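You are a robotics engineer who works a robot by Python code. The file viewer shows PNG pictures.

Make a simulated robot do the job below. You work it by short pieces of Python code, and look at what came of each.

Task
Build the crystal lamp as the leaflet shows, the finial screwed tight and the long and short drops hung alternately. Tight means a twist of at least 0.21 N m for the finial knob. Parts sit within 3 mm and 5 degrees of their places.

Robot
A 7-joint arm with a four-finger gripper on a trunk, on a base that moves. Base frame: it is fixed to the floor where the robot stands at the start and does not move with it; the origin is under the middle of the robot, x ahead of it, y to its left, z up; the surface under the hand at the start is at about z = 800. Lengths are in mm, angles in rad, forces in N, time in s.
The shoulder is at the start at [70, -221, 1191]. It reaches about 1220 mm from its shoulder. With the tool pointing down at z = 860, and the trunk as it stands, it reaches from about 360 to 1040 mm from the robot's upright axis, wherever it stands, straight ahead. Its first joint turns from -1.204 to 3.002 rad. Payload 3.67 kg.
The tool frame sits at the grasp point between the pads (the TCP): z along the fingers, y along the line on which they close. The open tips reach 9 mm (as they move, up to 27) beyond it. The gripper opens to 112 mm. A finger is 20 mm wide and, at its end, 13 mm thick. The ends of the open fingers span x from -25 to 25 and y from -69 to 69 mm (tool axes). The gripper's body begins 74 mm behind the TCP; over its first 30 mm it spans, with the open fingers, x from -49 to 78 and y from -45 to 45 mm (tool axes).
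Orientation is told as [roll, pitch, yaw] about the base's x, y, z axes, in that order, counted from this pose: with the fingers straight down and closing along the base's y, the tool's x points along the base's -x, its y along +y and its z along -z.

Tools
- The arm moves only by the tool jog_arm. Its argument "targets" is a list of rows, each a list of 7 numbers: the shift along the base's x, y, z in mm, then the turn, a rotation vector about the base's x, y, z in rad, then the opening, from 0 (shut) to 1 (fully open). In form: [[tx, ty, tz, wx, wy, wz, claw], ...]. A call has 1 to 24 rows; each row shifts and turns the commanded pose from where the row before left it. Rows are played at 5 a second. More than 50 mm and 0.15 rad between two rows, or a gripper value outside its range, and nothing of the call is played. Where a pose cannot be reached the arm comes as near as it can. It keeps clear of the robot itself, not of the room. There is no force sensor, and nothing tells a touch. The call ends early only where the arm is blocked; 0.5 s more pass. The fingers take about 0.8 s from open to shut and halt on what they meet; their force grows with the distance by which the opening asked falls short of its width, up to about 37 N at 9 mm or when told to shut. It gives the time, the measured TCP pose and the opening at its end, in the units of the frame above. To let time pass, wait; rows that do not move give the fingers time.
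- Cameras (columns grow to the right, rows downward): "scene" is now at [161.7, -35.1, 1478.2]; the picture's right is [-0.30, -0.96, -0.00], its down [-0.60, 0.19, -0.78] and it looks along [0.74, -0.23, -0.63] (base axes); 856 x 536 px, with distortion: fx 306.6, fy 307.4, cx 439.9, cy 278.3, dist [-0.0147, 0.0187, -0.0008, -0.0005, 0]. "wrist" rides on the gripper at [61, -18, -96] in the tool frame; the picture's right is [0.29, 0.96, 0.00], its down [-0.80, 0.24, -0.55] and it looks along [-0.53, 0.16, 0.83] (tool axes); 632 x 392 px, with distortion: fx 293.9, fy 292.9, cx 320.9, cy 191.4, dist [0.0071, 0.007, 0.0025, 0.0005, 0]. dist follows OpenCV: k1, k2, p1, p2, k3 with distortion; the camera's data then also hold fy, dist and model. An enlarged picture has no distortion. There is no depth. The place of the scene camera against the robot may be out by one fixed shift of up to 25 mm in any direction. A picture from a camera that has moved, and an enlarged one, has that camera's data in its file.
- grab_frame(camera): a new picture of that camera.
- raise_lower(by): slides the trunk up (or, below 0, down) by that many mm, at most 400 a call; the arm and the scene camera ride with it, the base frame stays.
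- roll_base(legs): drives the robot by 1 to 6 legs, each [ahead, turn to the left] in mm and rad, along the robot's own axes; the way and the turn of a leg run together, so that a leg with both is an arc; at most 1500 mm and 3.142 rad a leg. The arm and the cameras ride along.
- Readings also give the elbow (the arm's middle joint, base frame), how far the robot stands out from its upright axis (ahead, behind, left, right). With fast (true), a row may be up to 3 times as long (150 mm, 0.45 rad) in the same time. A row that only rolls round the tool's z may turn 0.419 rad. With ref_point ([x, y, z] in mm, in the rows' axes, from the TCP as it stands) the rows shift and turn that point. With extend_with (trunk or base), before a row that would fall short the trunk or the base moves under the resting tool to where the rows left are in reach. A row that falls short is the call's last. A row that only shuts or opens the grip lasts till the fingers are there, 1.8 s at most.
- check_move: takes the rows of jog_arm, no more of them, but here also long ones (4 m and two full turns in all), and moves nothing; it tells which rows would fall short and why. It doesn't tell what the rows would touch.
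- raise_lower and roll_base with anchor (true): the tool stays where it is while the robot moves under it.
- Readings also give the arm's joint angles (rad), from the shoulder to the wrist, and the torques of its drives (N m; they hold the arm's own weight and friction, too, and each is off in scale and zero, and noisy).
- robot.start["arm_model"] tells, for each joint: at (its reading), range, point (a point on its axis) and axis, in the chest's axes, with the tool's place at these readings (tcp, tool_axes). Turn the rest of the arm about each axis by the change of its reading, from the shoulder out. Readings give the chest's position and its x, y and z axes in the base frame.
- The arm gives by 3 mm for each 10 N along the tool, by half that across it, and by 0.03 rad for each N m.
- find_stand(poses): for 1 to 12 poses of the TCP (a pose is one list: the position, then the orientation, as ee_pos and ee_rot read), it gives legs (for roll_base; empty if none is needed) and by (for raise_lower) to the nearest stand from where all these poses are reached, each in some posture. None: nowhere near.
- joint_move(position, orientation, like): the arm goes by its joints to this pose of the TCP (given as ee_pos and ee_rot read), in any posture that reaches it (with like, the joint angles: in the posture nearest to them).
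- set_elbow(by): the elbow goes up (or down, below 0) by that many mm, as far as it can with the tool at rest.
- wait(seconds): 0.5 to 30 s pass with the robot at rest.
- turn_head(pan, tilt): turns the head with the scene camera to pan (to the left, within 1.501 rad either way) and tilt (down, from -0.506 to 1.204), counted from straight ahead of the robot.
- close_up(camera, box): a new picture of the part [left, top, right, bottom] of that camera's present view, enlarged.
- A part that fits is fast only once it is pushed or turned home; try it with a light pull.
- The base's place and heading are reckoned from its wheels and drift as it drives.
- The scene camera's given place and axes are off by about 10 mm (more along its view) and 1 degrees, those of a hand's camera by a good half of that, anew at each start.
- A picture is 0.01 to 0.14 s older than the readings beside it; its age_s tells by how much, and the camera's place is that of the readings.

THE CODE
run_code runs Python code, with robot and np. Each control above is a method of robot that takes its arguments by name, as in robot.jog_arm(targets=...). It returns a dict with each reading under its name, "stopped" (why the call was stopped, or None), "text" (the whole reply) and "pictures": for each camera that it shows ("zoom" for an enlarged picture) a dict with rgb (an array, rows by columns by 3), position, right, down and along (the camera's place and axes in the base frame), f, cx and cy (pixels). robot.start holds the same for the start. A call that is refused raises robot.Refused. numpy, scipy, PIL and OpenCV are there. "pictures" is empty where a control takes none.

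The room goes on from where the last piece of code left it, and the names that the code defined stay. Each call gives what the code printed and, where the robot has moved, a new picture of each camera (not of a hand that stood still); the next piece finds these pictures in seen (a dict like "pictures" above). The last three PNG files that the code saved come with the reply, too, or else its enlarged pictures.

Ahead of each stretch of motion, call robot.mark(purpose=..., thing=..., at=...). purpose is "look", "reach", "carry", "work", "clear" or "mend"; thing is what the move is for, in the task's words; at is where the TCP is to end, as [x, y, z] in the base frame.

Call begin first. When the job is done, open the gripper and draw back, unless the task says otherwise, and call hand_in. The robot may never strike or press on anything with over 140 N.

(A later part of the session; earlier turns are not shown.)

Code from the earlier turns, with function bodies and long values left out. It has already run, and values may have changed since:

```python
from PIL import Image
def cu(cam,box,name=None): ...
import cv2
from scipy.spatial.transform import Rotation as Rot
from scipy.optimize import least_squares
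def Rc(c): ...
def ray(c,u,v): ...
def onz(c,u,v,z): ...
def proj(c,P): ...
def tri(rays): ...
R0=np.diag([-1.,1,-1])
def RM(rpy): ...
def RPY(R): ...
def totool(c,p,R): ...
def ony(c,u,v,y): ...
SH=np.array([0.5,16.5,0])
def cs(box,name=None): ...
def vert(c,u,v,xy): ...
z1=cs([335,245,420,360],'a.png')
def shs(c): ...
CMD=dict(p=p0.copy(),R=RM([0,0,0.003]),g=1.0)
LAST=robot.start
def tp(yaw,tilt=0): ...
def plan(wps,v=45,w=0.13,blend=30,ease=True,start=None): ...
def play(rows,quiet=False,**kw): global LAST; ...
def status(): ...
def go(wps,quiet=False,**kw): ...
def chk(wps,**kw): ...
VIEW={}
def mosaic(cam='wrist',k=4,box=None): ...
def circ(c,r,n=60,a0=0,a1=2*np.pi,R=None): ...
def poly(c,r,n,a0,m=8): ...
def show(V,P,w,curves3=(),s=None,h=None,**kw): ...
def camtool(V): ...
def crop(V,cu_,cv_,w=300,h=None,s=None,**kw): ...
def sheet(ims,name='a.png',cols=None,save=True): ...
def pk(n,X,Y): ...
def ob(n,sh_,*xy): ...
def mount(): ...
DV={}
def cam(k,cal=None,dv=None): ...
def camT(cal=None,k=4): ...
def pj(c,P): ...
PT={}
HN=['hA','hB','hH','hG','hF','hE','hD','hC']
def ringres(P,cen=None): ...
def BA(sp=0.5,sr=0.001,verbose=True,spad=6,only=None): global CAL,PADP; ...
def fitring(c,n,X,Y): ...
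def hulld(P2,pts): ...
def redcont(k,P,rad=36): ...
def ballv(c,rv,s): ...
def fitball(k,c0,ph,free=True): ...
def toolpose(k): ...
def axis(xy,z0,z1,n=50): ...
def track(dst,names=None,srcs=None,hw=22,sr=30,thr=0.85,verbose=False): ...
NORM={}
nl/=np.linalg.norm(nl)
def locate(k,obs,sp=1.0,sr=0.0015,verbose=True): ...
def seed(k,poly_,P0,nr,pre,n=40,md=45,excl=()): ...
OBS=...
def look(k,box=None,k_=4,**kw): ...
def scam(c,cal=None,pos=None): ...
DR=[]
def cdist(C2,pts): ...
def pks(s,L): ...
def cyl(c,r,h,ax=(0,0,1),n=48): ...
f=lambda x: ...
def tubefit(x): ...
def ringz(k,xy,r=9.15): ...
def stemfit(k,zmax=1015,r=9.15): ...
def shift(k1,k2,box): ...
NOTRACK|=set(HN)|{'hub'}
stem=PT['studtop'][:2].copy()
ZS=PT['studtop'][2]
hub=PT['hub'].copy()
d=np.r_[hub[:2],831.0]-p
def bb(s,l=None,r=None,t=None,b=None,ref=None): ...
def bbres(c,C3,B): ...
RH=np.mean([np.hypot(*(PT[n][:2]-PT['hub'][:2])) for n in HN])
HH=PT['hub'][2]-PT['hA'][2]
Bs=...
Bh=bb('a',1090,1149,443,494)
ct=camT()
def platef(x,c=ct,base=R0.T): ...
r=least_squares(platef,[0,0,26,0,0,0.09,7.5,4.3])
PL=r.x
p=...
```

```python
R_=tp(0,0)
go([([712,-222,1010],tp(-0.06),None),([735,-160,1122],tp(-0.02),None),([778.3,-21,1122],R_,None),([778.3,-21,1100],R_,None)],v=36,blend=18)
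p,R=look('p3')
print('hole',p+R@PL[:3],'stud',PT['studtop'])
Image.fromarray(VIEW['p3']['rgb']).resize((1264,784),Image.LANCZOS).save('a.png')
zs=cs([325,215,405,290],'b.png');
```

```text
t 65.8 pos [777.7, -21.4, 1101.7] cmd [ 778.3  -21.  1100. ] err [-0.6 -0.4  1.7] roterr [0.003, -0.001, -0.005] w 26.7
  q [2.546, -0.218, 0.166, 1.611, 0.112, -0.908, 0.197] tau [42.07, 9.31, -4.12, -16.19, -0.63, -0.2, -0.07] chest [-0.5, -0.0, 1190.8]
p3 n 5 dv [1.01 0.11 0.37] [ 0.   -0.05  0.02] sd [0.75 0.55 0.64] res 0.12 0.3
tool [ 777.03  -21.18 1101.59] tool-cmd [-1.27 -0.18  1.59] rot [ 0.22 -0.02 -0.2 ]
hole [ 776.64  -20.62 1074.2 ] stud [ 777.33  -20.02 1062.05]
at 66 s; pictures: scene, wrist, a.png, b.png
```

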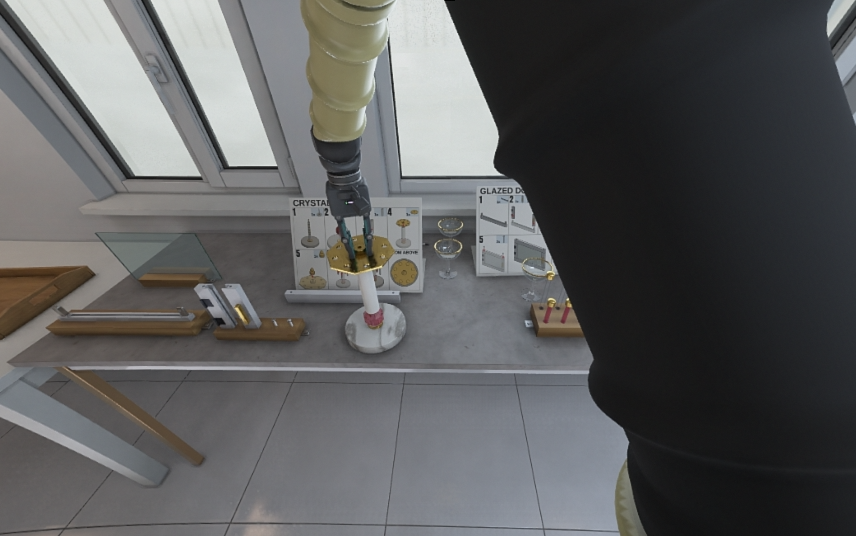

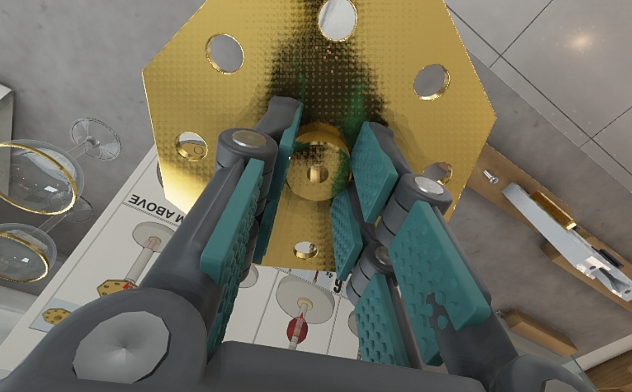

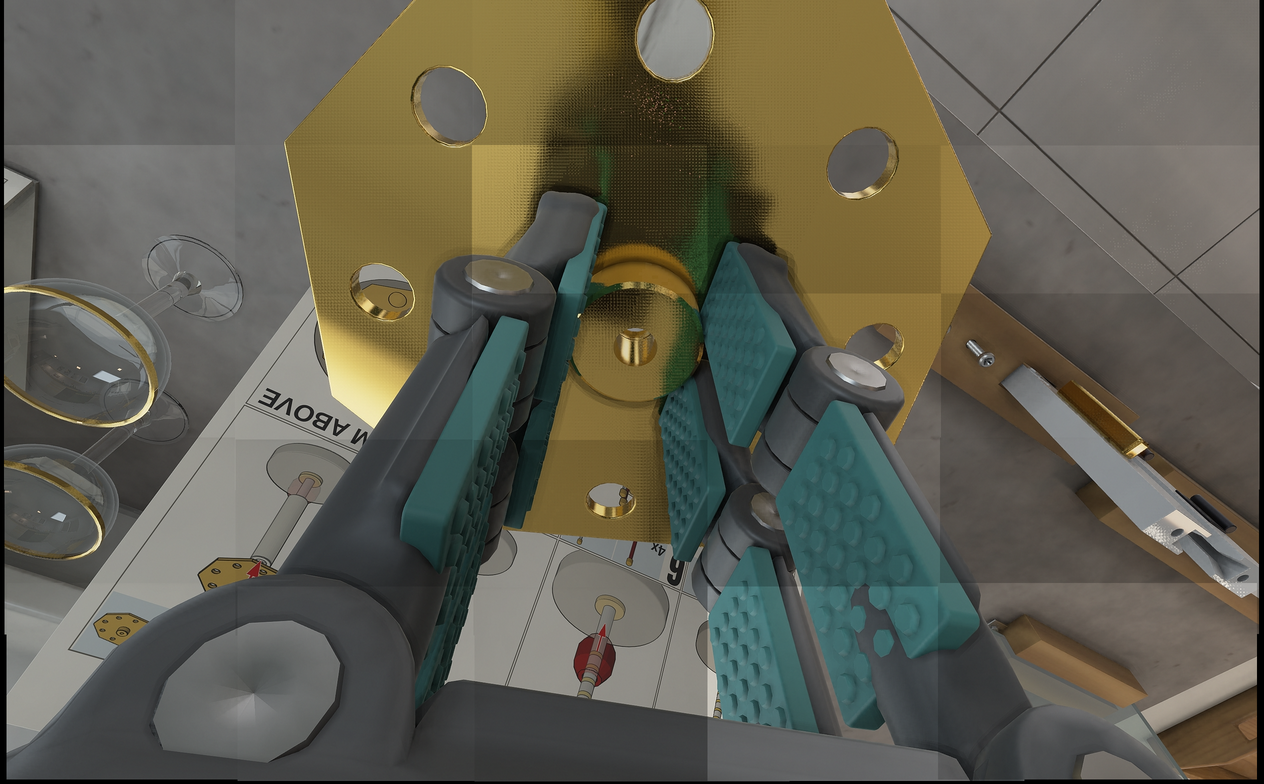

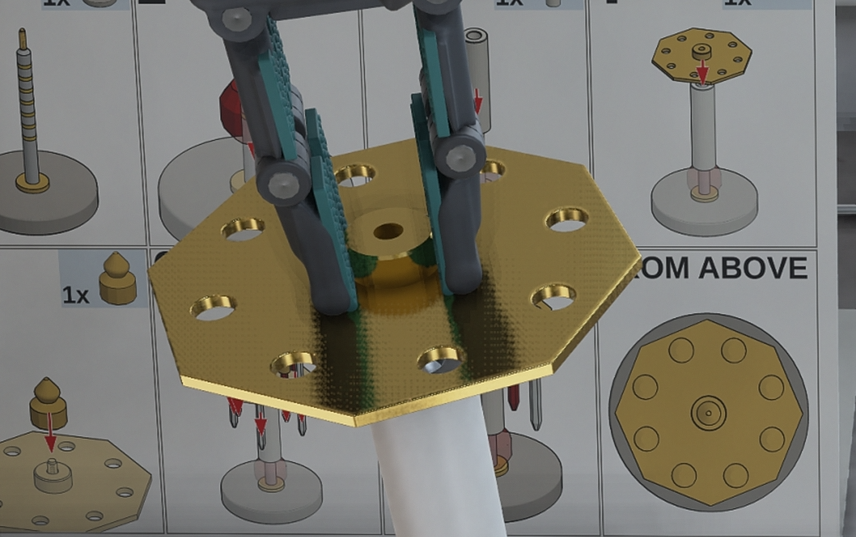

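```python
GRAY={}
def gray(k):
    if k not in GRAY or GRAY[k][0] is not VIEW[k]['rgb']:GRAY[k]=(VIEW[k]['rgb'],cv2.GaussianBlur(cv2.cvtColor(VIEW[k]['rgb'],cv2.COLOR_RGB2GRAY).astype(np.float32),(0,0),1))
    return GRAY[k][1]
def sweep(k,others,poly_,pre,zr=(795,905),n=12,md=50):
    G=gray(k);m=np.zeros(G.shape,np.uint8);cv2.fillPoly(m,[np.int32(poly_)],255);c=cam(k);out=[];g=np.mgrid[-18:19:2,-18:19:2].reshape(2,-1).T
    for i,(u,v) in enumerate(cv2.goodFeaturesToTrack(G,n,0.02,md,mask=m,blockSize=13)[:,0]):
        uv=g+[u,v];a=cv2.remap(G,uv[None,:,0].astype(np.float32),uv[None,:,1].astype(np.float32),1)[0];a=(a-a.mean())/a.std()
        D=np.c_[(uv[:,0]-c['cx'])/c['f'],(uv[:,1]-c['cy'])/c['f'],np.ones(len(uv))]@np.array([c['right'],c['down'],c['along']]);best=(-1,0)
        for z in np.arange(*zr,0.7):
            X=c['position']+D*((z-c['position'][2])/D[:,2:]);s=[]
            for k2 in others:
                w=pj(cam(k2),X).astype(np.float32);b=cv2.remap(gray(k2),w[None,:,0],w[None,:,1],1)[0];s.append((a*(b-b.mean())/(b.std()+1e-3)).mean())
            best=max(best,(max(s),z))
        if best[0]>0.85:
            nm=f'{pre}{i}';PT[nm]=onz(c,u,v,best[1]);NORM[nm]=np.array([0,0,1.]);OBS.append((nm,k,float(u),float(v)));out.append(nm)
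    return out
def link(names,views,**kw):
    for k in views:
        o=track(k,names,**kw);OBS.extend(o);print(k,len(o),end='; ')
    for n in names:
        if sum(o[0]==n for o in OBS)<2:PT.pop(n);OBS[:]=[o for o in OBS if o[0]!=n]
    print()
nm=seed('p3',2*np.array([(265,375),(385,440),(290,565),(200,600),(130,680),(40,660)]),PT['l5'],nl,'M',12)+seed('p3',2*np.array([(500,550),(680,570),(700,700),(470,675)]),PT['l5'],nl,'N',10)
link(nm,['t7','t5','t4','w4','w8','w9','w10','w11','w0'],thr=0.88,sr=16)
nm=sweep('p3',['t5','t7'],2*np.array([(960,310),(1250,520),(1250,600),(1100,530),(950,380)]),'A',n=12)+sweep('p3',['t5','t7'],2*np.array([(10,160),(250,220),(250,330),(10,330)]),'B',n=6)
link(nm,['t7','t5','t4'],thr=0.88,sr=10)
BA(sp=0.9,sr=0.0015,only=['collar','studtop'])
sheet([crop(VIEW['p3'],1280,530,1200,h=1060,s=.9)])
```

```text
t7 3; t5 15; t4 12; w4 4; w8 7; w9 8; w10 7; w11 5; w0 4; 
t7 5; t5 6; t4 7; 
cal [ 0.37 -1.    1.04] [0.57 0.19 0.37] pad [ 24.6    5.13  24.57   5.44  22.05 -22.9   36.32] rms 0.41 6.67 camT [ 60.59 -17.36 -95.95]
  w0 [-1.04  0.17  0.49] [-0.01  0.02  0.03]
  w1 [ 0.89  0.03 -0.26] [-0.05  0.03 -0.02]
  w2 [0.2  0.15 0.44] [ 0.02 -0.03  0.02]
  w4 [0.26 0.51 1.51] [ 0.04  0.01 -0.01]
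  w8 [-0.37  0.89 -1.31] [-0.04  0.05  0.03]
  w9 [ 0.89  0.   -0.25] [ 0.04 -0.01  0.02]
  w10 [-0.16 -1.34 -0.42] [-0.02  0.   -0.06]
  w11 [-0.91  0.05  0.  ] [ 0.05 -0.    0.01]
  t4 [-0.31  0.13 -0.41] [ 0.01  0.01 -0.02]
  t5 [ 0.05 -0.24  0.34] [ 0.04  0.01 -0.06]
  t7 [-0.07 -0.08  0.07] [ 0.01 -0.09  0.03]
  p0 [-0.3  -0.33 -0.36] [-0.03  0.03  0.  ]
  p3 [ 0.89 -0.08  0.27] [ 0.03 -0.04  0.02]
  studtop [ 776.87  -20.29 1061.94] 0.3
  collar [776.86 -20.26 833.32] 2.2
  N8 [1036.55   -0.07  940.22] 4.4
  A10 [956.34 465.21 832.14] 3.6
at 66 s; pictures: a.png
```

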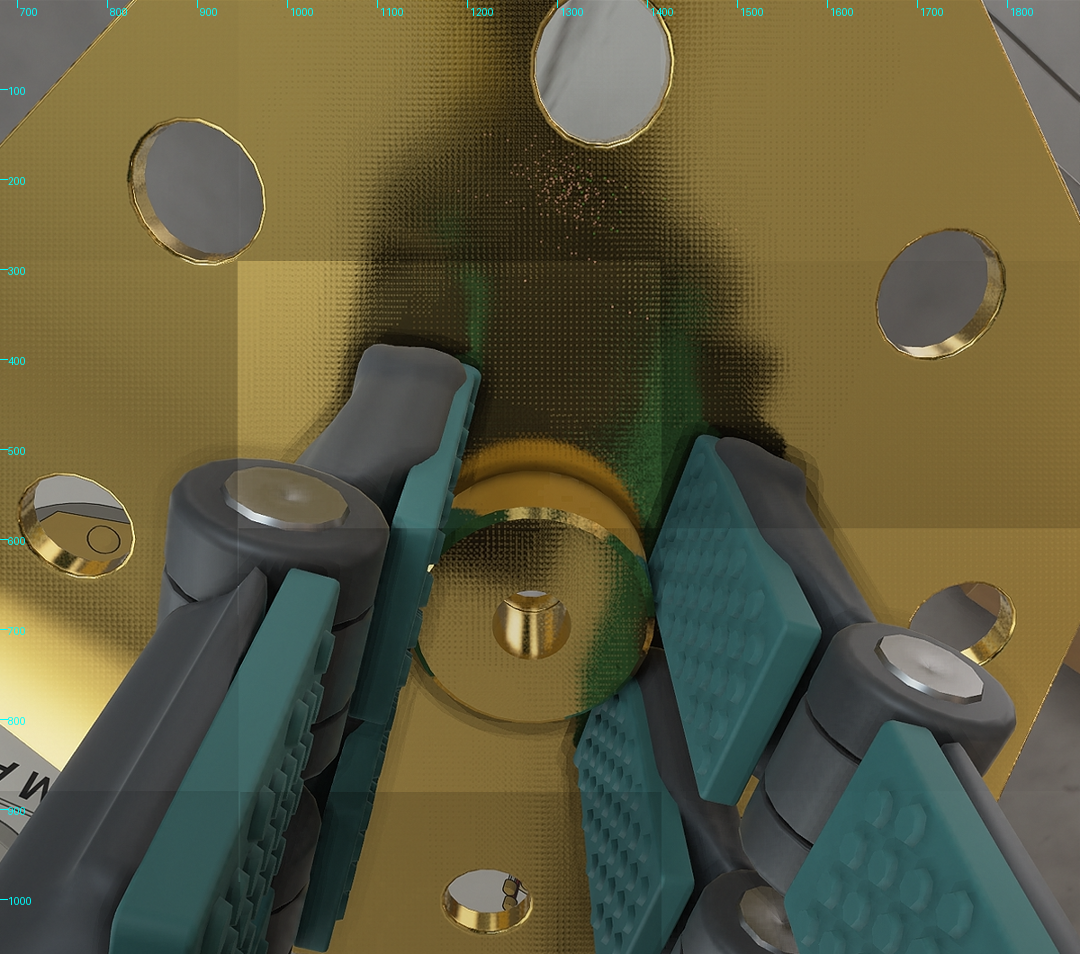

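```python
Bs={5:bb('a',127,266,117,266),3:bb('a',875,1006,227,360),4:bb('a',530,675,None,149),0:bb('a',442,533,868,934),6:bb('a',18,135,473,578),2:bb('a',None,1017,581,None)};Bh=bb('a',492,571,590,659)
r=least_squares(lambda x:platef(x,cam('p3'),np.eye(3)),[777,-20,1074,0,0,0.02,7.14,4.67]);print(r.x[:3],np.degrees(r.x[3:6]),r.x[6:],np.abs(r.fun).max());PW=r.x
print('stud',PT['studtop'],'offset',PT['studtop']-PW[:3])
p,R=toolpose('p3');print('in tool',R.T@(PW[:3]-p))
# scene check: stud in the earlier enlargement against hub hole now
c1=scam(z1);c2=scam(zs,pos=np.array(zs['position'])-SH)
print(onz(c1,351.5,52,PT['studtop'][2]),onz(c2,388,231,PW[2]+HH))
sheet([crop(VIEW['p3'],1280,680,200,s=1)])
```

```text
[ 777.17  -21.22 1074.11] [ 0.59 -0.05  8.96] [7.24 4.77] 1.2050254871870152
stud [ 776.87  -20.29 1061.94] offset [ -0.3    0.93 -12.17]
in tool [-0.27 -0.03 27.38]
[ 775.77  -20.9  1061.94] [ 776.73  -21.36 1086.44]
at 66 s; pictures: a.png
```

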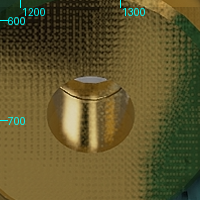

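```python
g=.14
play([[-0.4,0.8,-2,-0.005,0,-0.03,g],[0,0,-3,0,0,-0.03,g],[0,0,-3,0,0,0,g],[0,0,-3,0,0,0,g],[0,0,-3,0,0,0,g]])
p,R=look('p4');print('plate top',p+R@[-0.27,0,27.38])
if (p-CMD['p'])[2]<3:
    dz=1033.3+4.3-(p[2]-27.38);print(dz)
    play(plan([(CMD['p']+[0,0,dz+2],None,None)],v=6,ease=False)+[[0,0,-2,0,0,0,g]])
    p,R=look('p5');print('plate top',p+R@[-0.27,0,27.38])
    sheet([crop(VIEW['p4'],1280,680,400,s=1),crop(VIEW['p5'],1280,680,400,s=1)])
cs([325,225,405,300],'b.png');
```

```text
t 67.0 pos [778.1, -19.7, 1087.7] cmd [ 777.9  -20.2 1086. ] err [0.2 0.5 1.7] roterr [0.0002, 0.0041, -0.0] w 26.7
  q [2.525, -0.204, 0.187, 1.613, 0.065, -0.89, 0.29] tau [42.8, 7.94, -3.89, -15.9, -0.44, -0.11, 0.0] chest [-0.3, -0.0, 1191.0]
p4 n 20 dv [ 0.91 -1.45  0.59] [-0.02  0.05  0.01] sd [0.36 0.28 0.25] res 0.23 9.1
tool [ 777.07  -20.74 1087.8 ] tool-cmd [-0.83 -0.54  1.8 ] rot [0.01 0.23 0.08]
plate top [ 777.22  -20.89 1060.42]
-22.82499043293228
t 68.4 pos [777.2, -19.3, 1066.6] cmd [ 777.9   -20.2  1063.18] err [-0.7   0.9   3.42] roterr [0.0021, 0.002, -0.0] w 26.7
  q [2.499, -0.208, 0.185, 1.62, 0.065, -0.857, 0.29] tau [38.43, 7.13, -3.44, -12.7, -0.59, 0.28, -0.02] chest [0.0, 0.3, 1191.2]
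p5 n 18 dv [ 0.15 -0.97  1.23] [0.   0.05 0.05] sd [0.35 0.37 0.29] res 0.29 3.5
tool [ 777.34  -20.04 1066.48] tool-cmd [-0.56  0.16  3.3 ] rot [0.09 0.21 0.06]
plate top [ 777.5   -20.14 1039.1 ]
at 68 s; pictures: scene, wrist, a.png, b.png
```

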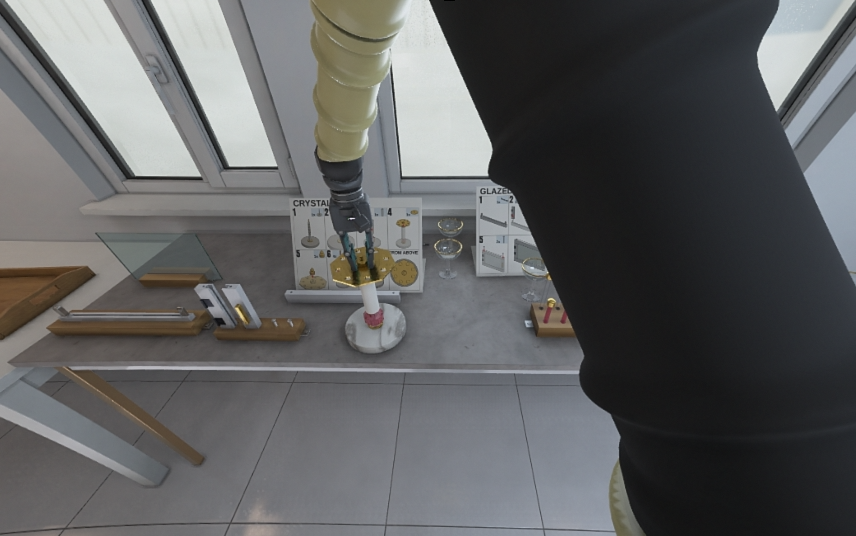

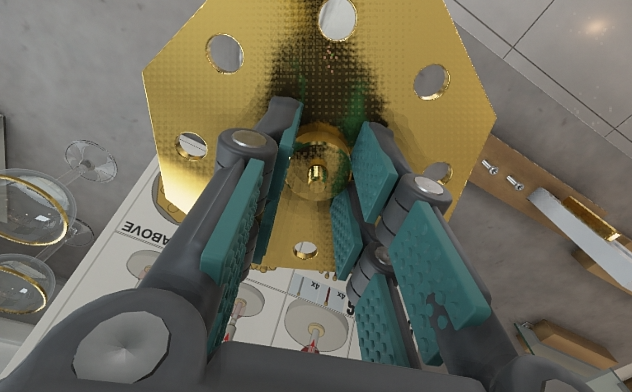

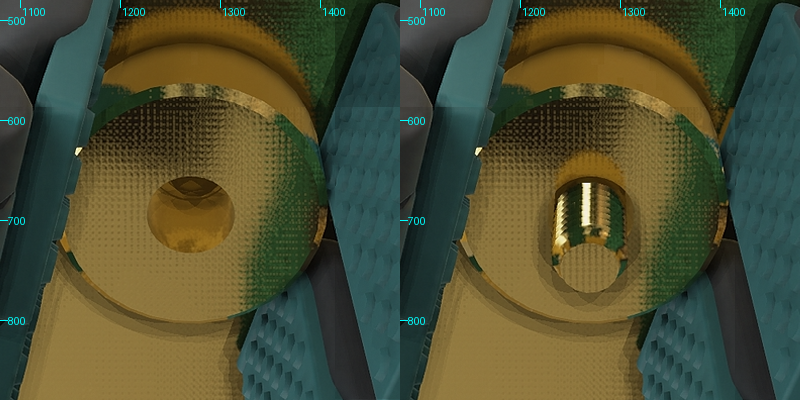

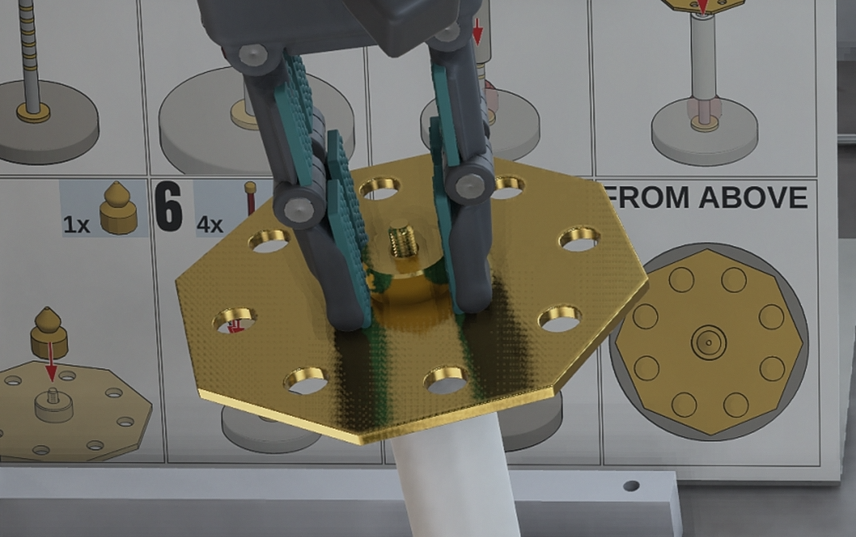

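```python
fin=vert(cam('t0'),2*1157,2*190,[554,-748]);print(onz(cam('t0'),2*1157,2*190,839.5))
fin=onz(cam('t0'),2*1157,2*190,839.5)
robot.mark(purpose='clear',thing='brass crown plate',at=[778,-20,1105])
play([[0,0,2,0,0,0,.40],[0,0,0,0,0,0,.42],[0,0,14,0,0,0,.44],[0,0,18,0,0,0,.46],[0,0,8,0,0,0,.46]])
p,R=look('p6')
RF=tp(-0.35,0)
robot.mark(purpose='reach',thing='finial knob',at=[fin[0],fin[1],829])
go([([740,-120,1115],tp(-0.1),0.45),([575,-580,1050],tp(-0.3),0.44),([fin[0],fin[1]+10,960],RF,0.44),([fin[0]+1,fin[1],885],RF,0.44)],v=46,blend=30)
VIEW['f0']=mosaic()
sheet([crop(VIEW['p6'],1280,500,1100,h=1000,s=.9)],'a.png')
sheet([show(cam('f0'),[fin[0],fin[1],820],400,[circ(fin,2,12),circ([fin[0],fin[1],814.5],14.5)],s=2)],'b.png')
```

```text
[ 548.95 -749.33  839.5 ]
t 70.1 pos [777.3, -20.1, 1107.6] cmd [ 777.9   -20.2  1105.18] err [-0.6   0.1   2.42] roterr [0.0011, 0.001, -0.0] w 51.2
  q [2.546, -0.197, 0.19, 1.606, 0.065, -0.918, 0.29] tau [39.48, 7.59, -3.68, -15.21, -0.58, -0.2, -0.04] chest [0.3, 0.4, 1191.1]
p6 n 28 dv [-0.34  0.48  0.21] [0.12 0.04 0.04] sd [0.42 0.25 0.27] res 0.15 3.5
tool [ 776.19  -21.16 1107.67] tool-cmd [-1.71 -0.96  2.49] rot [0.15 0.13 0.09]
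t 74.8 pos [550.8, -750.4, 885.4] cmd [ 549.95 -749.33  885.  ] err [ 0.85 -1.07  0.4 ] roterr [0.0009, -0.0035, 0.001] w 50.3
  q [2.541, 0.712, -0.545, 1.693, -0.307, -0.586, -0.246] tau [28.88, -33.22, 0.37, -10.44, -0.42, -0.04, -0.06] chest [0.2, -2.0, 1191.0]
at 75 s; pictures: scene, wrist, a.png, b.png
```

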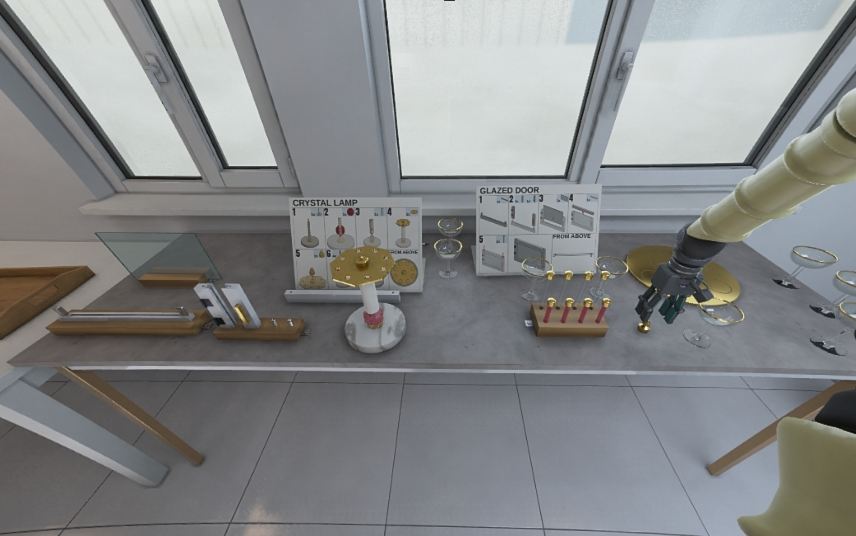

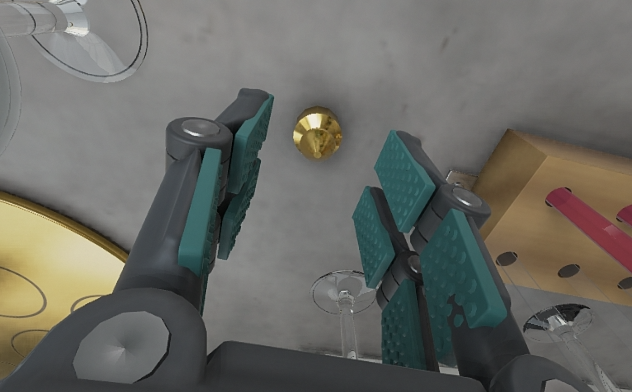

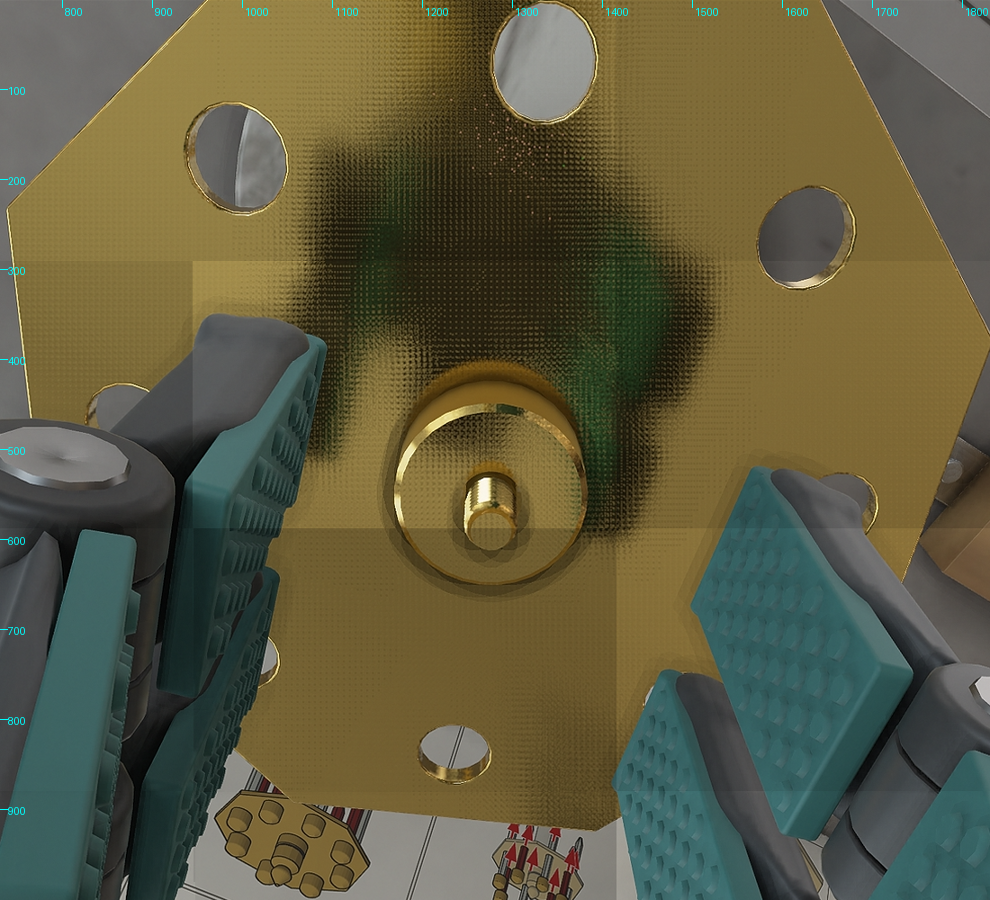

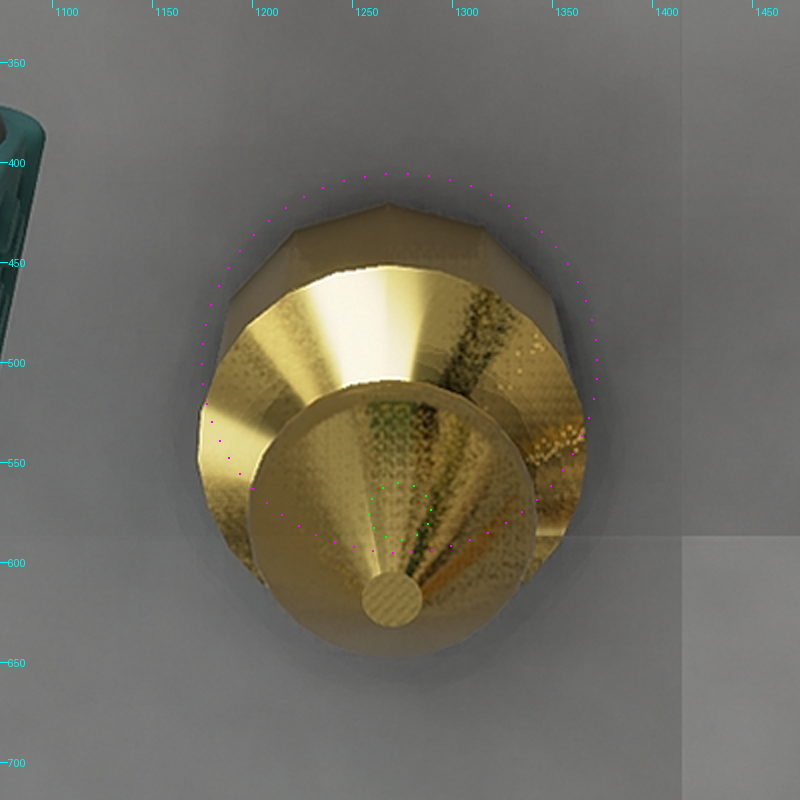

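```python
Bs={5:bb('a',183,288,100,216),3:bb('a',756,857,184,291),4:bb('a',490,599,None,126),0:bb('a',417,491,724,785),6:bb('a',85,None,382,None),2:bb('a',None,880,472,None)};Bh=bb('a',464,516,473,None)
r=least_squares(lambda x:np.r_[platef(x,cam('p6'),np.eye(3)),(x[7]-4.7)*5],[777,-20,1039,0,0,0.1,7.2,4.7],loss='soft_l1');print('plate',r.x[:3],np.degrees(r.x[3:6]),r.x[6:],np.abs(r.fun).max());PW=r.x
_,u,v=pk('a',490.5,531);print('stud by p6',vert(cam('p6'),u,v,PW),onz(cam('p6'),u,v,ZS))
Bt=bb('b',361,423,572,628);Bo=bb('b',249,537,380,657);Bsh=bb('b',197,586,265,None);Vb=pks('b',[(231,298),(296,231),(390,203),(485,226),(552,298)])
c=cam('f0')
def finf(x):
    P=lambda h:[x[0],x[1],800.5+h];vb=pj(c,circ(P(0),x[8],12,x[9],x[9]+2*np.pi))
    return np.r_[bbres(c,circ(P(x[2]),x[3]),Bt),bbres(c,circ(P(x[4]),x[5]),Bo),bbres(c,circ(P(x[6]),x[7]),Bsh),np.ravel([vb[np.linalg.norm(vb-q,axis=1).argmin()]-q for q in Vb])]
r=min((least_squares(finf,[555,-750,39,2,28,10,14,14.5,14.5,a]) for a in(0,.2,.4)),key=lambda r:r.cost);FS=r.x;print(FS[:9],np.degrees(FS[9])%30,np.abs(r.fun).max())
p,R=toolpose('f0');print('tool',p)
sheet([show(cam('f0'),[600,-640,835],800,[circ([*d[:2],840.3],6) for d in DR],s=1)],'b.png')
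```

```text
plate [ 777.48  -20.53 1039.23] [0.44 0.06 5.9 ] [7.28 4.18] 2.608570218215389
stud by p6 [ 777.5   -20.59 1062.54] [ 777.71  -20.54 1062.05]
[ 555.32 -750.3    38.76    2.05   26.46   10.35   14.37   14.54   14.56] 26.85831888333837 1.8769722220986296
tool [ 549.69 -749.59  884.23]
at 75 s; pictures: b.png
```

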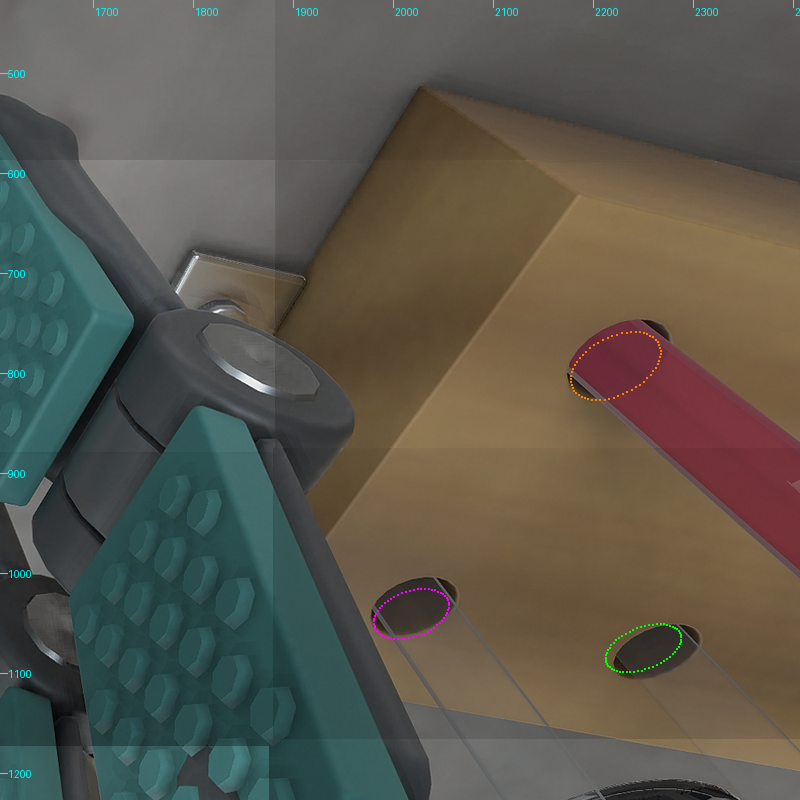

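```python
d=np.array([FS[0],FS[1],829.2])-p
play(plan([(CMD['p']+[d[0],d[1],-22],tp(-0.32),0.41),(CMD['p']+d,tp(-0.32),0.38)],v=16,blend=8)+[[0,0,0,0,0,0,0.15]])
assert 24<LAST['width']<31
robot.mark(purpose='carry',thing='finial knob onto the stud',at=[777.5,-20.5,1088])
play([[0,0,5,0,0,0,.15],[0,0,10,0,0,0,.15],[0,0,10,0,0,0,.15]])
VIEW['f1']=mosaic(k=6,box=(270,110,375,235))
sheet([crop(VIEW['f1'],1915,1030,600,h=700,s=1.2)])
```

```text
t 77.1 pos [555.2, -750.0, 830.8] cmd [ 555.59 -750.03  829.97] err [-0.39  0.03  0.83] roterr [-0.0, 0.0, -0.004] w 26.3
  q [2.433, 0.752, -0.483, 1.658, -0.316, -0.531, -0.258] tau [30.26, -31.61, 0.76, -10.35, -0.5, -0.01, -0.01] chest [0.3, -2.2, 1191.0]
t 78.2 pos [555.2, -751.9, 855.3] cmd [ 555.59 -750.03  854.97] err [-0.39 -1.87  0.33] roterr [-0.0006, -0.0019, -0.004] w 26.3
  q [2.482, 0.733, -0.51, 1.67, -0.312, -0.559, -0.264] tau [29.46, -32.65, 0.73, -11.04, -0.5, -0.17, 0.03] chest [0.1, -2.2, 1191.0]
at 78 s; pictures: scene, wrist, a.png
```

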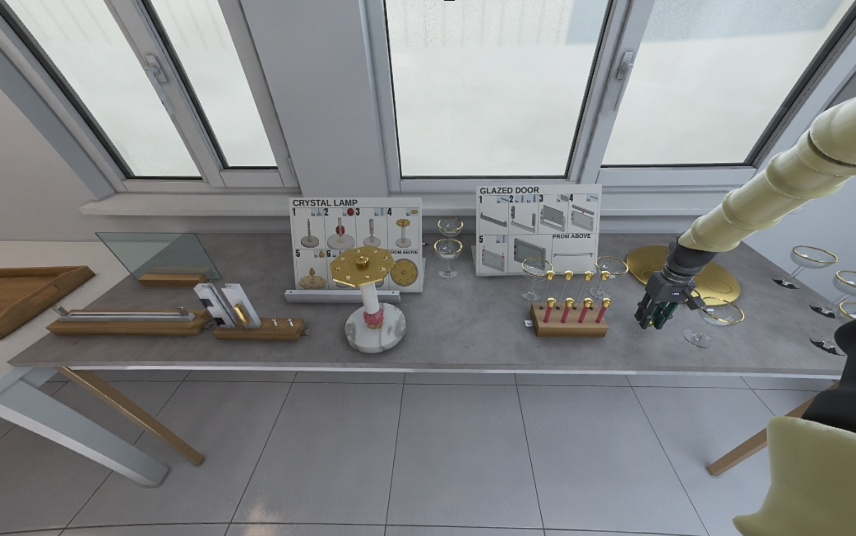

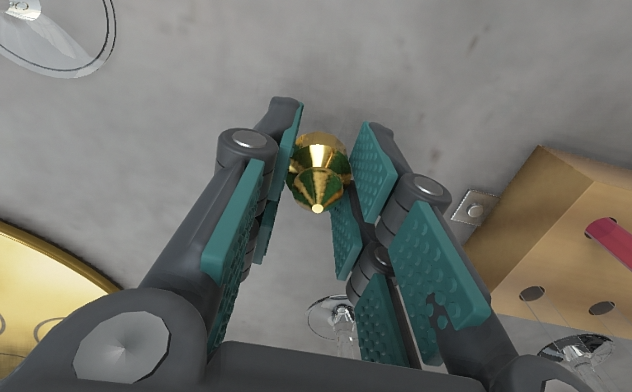

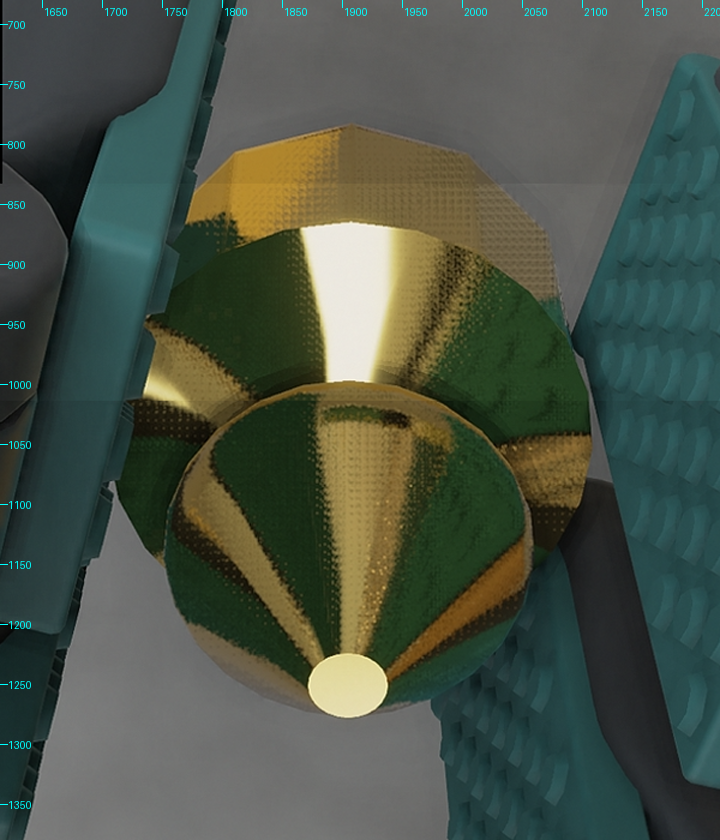

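```python
Bt=bb('a',308,388,653,718);Bo=bb('a',164,533,380,None);Bsh=bb('a',None,592,222,None);Vb=pks('a',[(236,152),(350,124),(468,154),(545,229)])
def camTk(k):
    c=camT();c.update({a:VIEW[k][a] for a in('f','cx','cy')});return c
def finf2(x,c,base,ts=0.05):
    R=base@Rot.from_rotvec([x[3],x[4],0]).as_matrix();P=lambda h:x[:3]+R@[0,0,h];vb=pj(c,circ(P(0),FS[8],12,x[5],x[5]+2*np.pi,R=R))
    return np.r_[bbres(c,circ(P(FS[2]),FS[3],R=R),Bt),bbres(c,circ(P(FS[4]),FS[5],R=R),Bo),bbres(c,circ(P(FS[6]),FS[7],R=R),Bsh),np.ravel([vb[np.linalg.norm(vb-q,axis=1).argmin()]-q for q in Vb]),x[3:5]/ts]
r=min((least_squares(finf2,[0,0,29,0,0,a],args=(camTk('f1'),R0.T)) for a in(0,.2,.4)),key=lambda r:r.cost);FT=r.x;print(FT[:3],np.degrees(FT[3:]),r.fun.round(1))
stem=np.array([777.5,-20.5]);Y0=3.05
tgt=np.r_[stem,ZS+9]-tp(Y0)@FT[:3]
wp=[(CMD['p']+[0,5,110],tp(-0.15),None),([585,-600,1060],tp(0.6),None),([660,-350,1115],tp(1.7),None),([750,-90,1128],tp(2.75),None),(tgt+[0,0,18],tp(Y0),None),(tgt,tp(Y0),None)]
print(chk(wp))
go(wp,v=44,w=0.145,blend=14)
VIEW['f2']=mosaic()
Image.fromarray(VIEW['f2']['rgb']).resize((1264,784),Image.LANCZOS).save('a.png')
zs=cs([335,235,385,280],'b.png');
```

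```text
[-0.52  0.09 29.42] [ 0.03  0.33 16.31] [-0.4  0.2 -1.9 -2.  -1.1  1.9  6.1 -0.7 -2.3 -1.2  0.3  0.5 -0.8 -1.2 -1.1  1.9  1.7  0.   0.1]
every row is in reach
t 84.5 pos [776.8, -20.2, 1100.0] cmd [ 778.03  -20.46 1100.47] err [-1.23  0.26 -0.47] roterr [0.0015, 0.0049, -0.006] w 26.3
  q [2.306, 0.262, 0.752, 1.604, -0.782, -1.114, -2.204] tau [46.12, -0.99, 10.05, -12.24, -0.57, -0.01, -0.05] chest [1.0, 0.3, 1191.2]
at 84 s; pictures: scene, wrist, a.png, b.png
```

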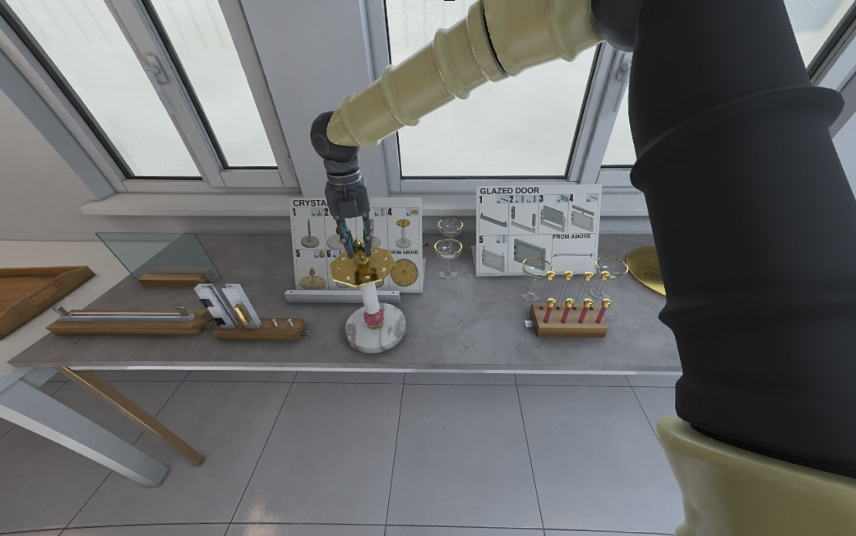

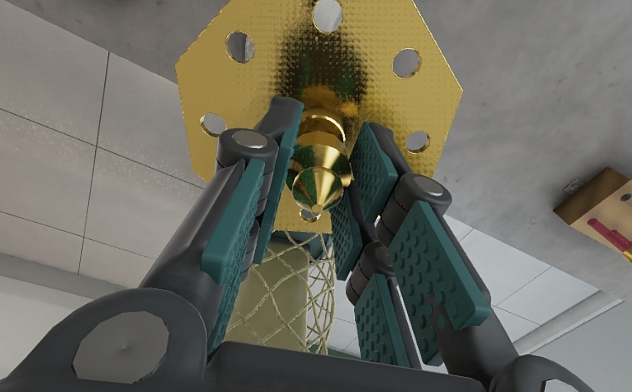

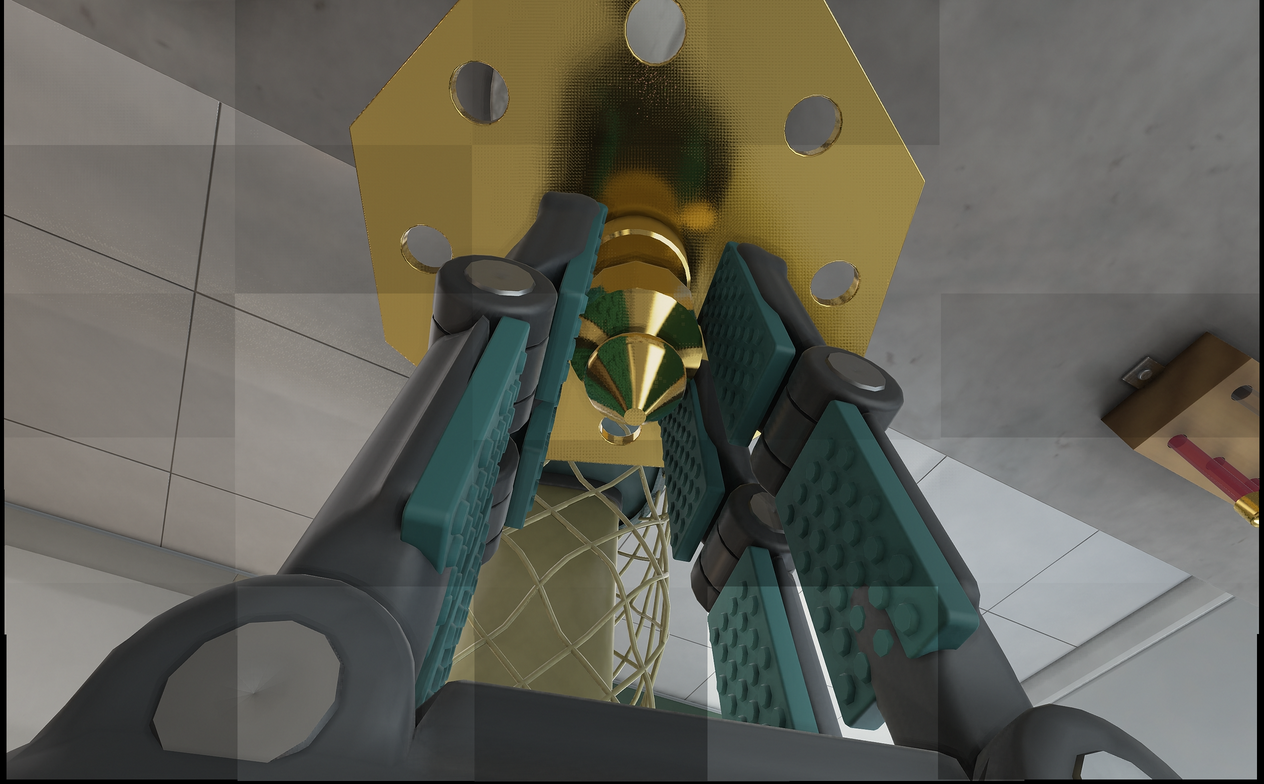

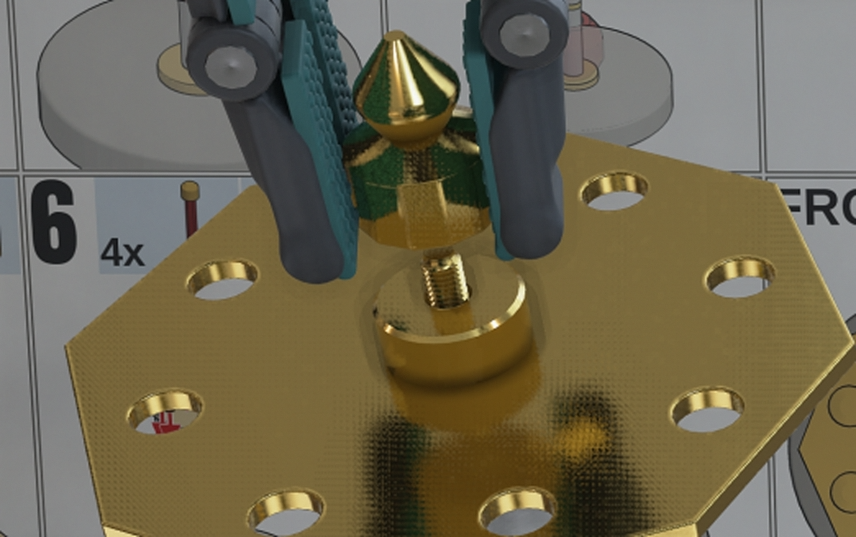

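```python
def goldmap(k):
    a=cv2.GaussianBlur(VIEW[k]['rgb'].astype(np.float32),(0,0),0.8);return (a[...,0]-a[...,2])/(a.sum(2)+12)*(a[...,1]>a[...,2]+0.35*(a[...,0]-a[...,2]))
PSH=np.array([78.,6.75,4.5])
def pR(x):return Rot.from_rotvec([x[3],x[4],0]).as_matrix()@Rot.from_rotvec([0,0,x[5]]).as_matrix()
def pmodel(x,sh_):
    R=pR(x);n=[]
    o=lambda dz:poly([0,0,dz],sh_[0],8,np.pi/8,24)@R.T+x[:3]
    h=lambda i,dz:circ([RH*np.cos(i*np.pi/4),RH*np.sin(i*np.pi/4),dz],sh_[1],32)@R.T+x[:3]
    return np.array([np.vstack([o(dz)]+[h(i,dz) for i in range(8)]) for dz in(-0.4,-sh_[2]+0.4)])
def platefit(k,x0,shape=False,tilt=0.01,srs=(22,10,5,4),skip=(),verbose=True):
    c=cam(k);Gm=goldmap(k);x=np.array(x0[:6],float);sh_=PSH.copy();H,W=Gm.shape;ks=VIEW[k]['k']/4
    seg=[(0,192)]+[(192+32*i,224+32*i) for i in range(8)]
    for sr in srs:
        sr=sr*ks;M=pmodel(x,sh_);U=np.array([pj(c,m) for m in M]);L=[];I=[];N=[]
        for si,(a,b) in enumerate(seg):
            if si-1 in skip:continue
            for l in(0,1):
                C=U[l,a:b];t=np.roll(C,-1,0)-np.roll(C,1,0);n=np.c_[t[:,1],-t[:,0]]/np.linalg.norm(t,axis=1)[:,None];n*=np.sign(((C-C.mean(0))*n).sum(1).mean())
                d=hulld(U[1-l,a:b],C);ok=d>0 if si==0 else d<0
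                if si==0:ok&=(np.arange(b-a)%24>1)&(np.arange(b-a)%24<23)
                for j in np.nonzero(ok)[0]:L.append(l);I.append(a+j);N.append(n[j]*(1 if si==0 else -1))
        L,I,N=map(np.array,(L,I,N));P=U[L,I];s=np.arange(-sr-4,sr+4.01,0.5);Q=(P[:,None]+s[None,:,None]*N[:,None]).astype(np.float32)
        pr=cv2.remap(Gm,Q[...,0],Q[...,1],1,borderValue=np.nan);ins=cv2.remap((VIEW[k]['rgb'].max(2)>0).astype(np.float32),Q[...,0],Q[...,1],0).min(1)>0
        T_=[];keep=[]
        for i in range(len(P)):
            if not ins[i] or np.isnan(pr[i]).any():continue
            q=pr[i];best=None
            for j in np.nonzero((q[:-1]>0.11)&(q[1:]<=0.11))[0]:
                if 8<=j<len(q)-9 and q[j-8:j-3].mean()>0.16 and abs(q[j+4:j+9].mean())<0.06:
                    t=s[j]+0.5*(q[j]-0.11)/(q[j]-q[j+1])
                    if best is None or abs(t)<abs(best):best=t
            if best is not None:keep.append(i);T_.append(P[i]+best*N[i])
        T_=np.array(T_);L,I,N=L[keep],I[keep],N[keep]
        def f(y):
            s2=np.r_[y[6:8],PSH[2]] if shape else PSH
            return np.r_[((pj(c,pmodel(y,s2)[L,I])-T_)*N).sum(1)/ks,y[3:5]/tilt*3]
        r=least_squares(f,np.r_[x,sh_[:2]] if shape else x,loss='cauchy',f_scale=max(1,sr/6),x_scale='jac');x=r.x[:6]
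        if shape:sh_[:2]=r.x[6:8]
    if verbose:print(k,'plate',x[:3],np.degrees(x[3:6]),'n',len(I),(I>=192).sum(),'res',np.median(np.abs(r.fun)).round(2),sh_ if shape else '')
    return x,T_
for k,x0 in(('p6',PW),('p3',[777.17,-21.22,1074.11,0,0,0.156]),('f2',PW)):x,T_=platefit(k,x0,True)
sheet([crop(VIEW['f2'],1280,470,1240,h=960,s=.7,curves=[T_])])
```

```text
p6 plate [ 777.6   -20.56 1038.97] [0.13 0.03 5.81] n 203 122 res 0.34 [80.05  6.79  4.5 ]
p3 plate [ 777.26  -21.33 1074.09] [ 0.6  -0.1   8.89] n 180 104 res 0.35 [80.05  6.75  4.5 ]
f2 plate [ 776.88  -19.89 1037.97] [0.12 0.06 5.7 ] n 198 117 res 0.28 [80.07  6.77  4.5 ]
at 84 s; pictures: a.png
```

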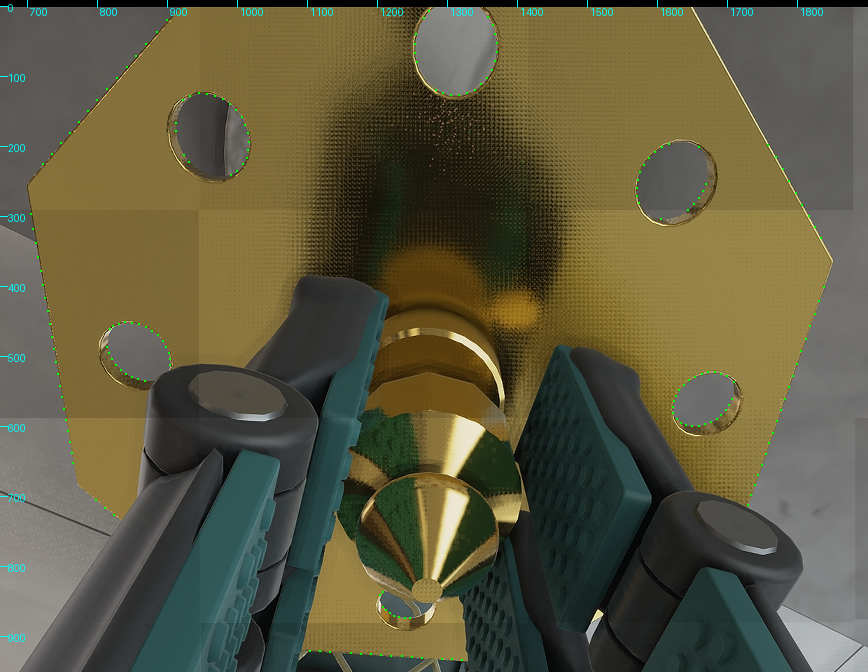

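```python
PSH=np.array([80.05,6.77,4.5]);PREF=np.array([777.6,-20.55,1039.0,0,0,np.radians(5.8)])
def rel(k,verbose=True,**kw):
    x,_=platefit(k,PREF,verbose=verbose,**kw);p,R=toolpose(k);p=p-x[:3]+PREF[:3]
    if verbose:print('  tool',p,'tool-cmd',p-VIEW[k]['cmdp'],'rot',np.degrees(Rot.from_matrix(R@VIEW[k]['cmdR'].T).as_rotvec()))
    return p,R,x
ZS=1062.2
p,R,x=rel('f2');b=p+R@FT[:3];print('finial bottom',b,'axis',R@R0.T@[0,0,1])
d=PREF[:2]-b[:2];g=.15
rot=-Rot.from_matrix(R@tp(Y0).T).as_rotvec()*[1,1,0]
play([[d[0],d[1],-3,*rot,g],[0,0,-3,0,0,0,g],[0,0,-(b[2]-ZS-6-1),0,0,0,g]])
def lookp(k):
    VIEW[k]=mosaic(box=(130,0,510,250));return rel(k)
p,R,x=lookp('f3');b=p+R@FT[:3];print('finial bottom',b)
zs=cs([335,235,385,280],'b.png');
```

```text
f2 plate [ 776.89  -19.89 1038.  ] [0.12 0.06 5.7 ] n 198 117 res 0.27 
  tool [ 778.67  -21.02 1100.54] tool-cmd [ 0.64 -0.56  0.08] rot [ 0.08  0.4  -0.33]
finial bottom [ 777.94  -21.02 1071.13] axis [ 0.01 -0.    1.  ]
t 85.3 pos [777.8, -19.4, 1093.4] cmd [ 777.69  -19.99 1092.53] err [0.11 0.59 0.87] roterr [-0.0019, 0.0042, 0.002] w 26.3
  q [2.302, 0.26, 0.747, 1.613, -0.792, -1.096, -2.204] tau [45.69, -1.49, 9.84, -12.14, -0.66, 0.03, 0.02] chest [0.9, 0.5, 1191.2]
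f3 plate [ 777.59  -18.84 1038.37] [ 0.02 -0.11  5.85] n 204 132 res 0.27 
  tool [ 778.07  -20.36 1093.24] tool-cmd [ 0.37 -0.37  0.71] rot [-0.02  0.17  0.3 ]
finial bottom [ 777.66  -20.45 1063.82]
at 85 s; pictures: scene, wrist, b.png
```

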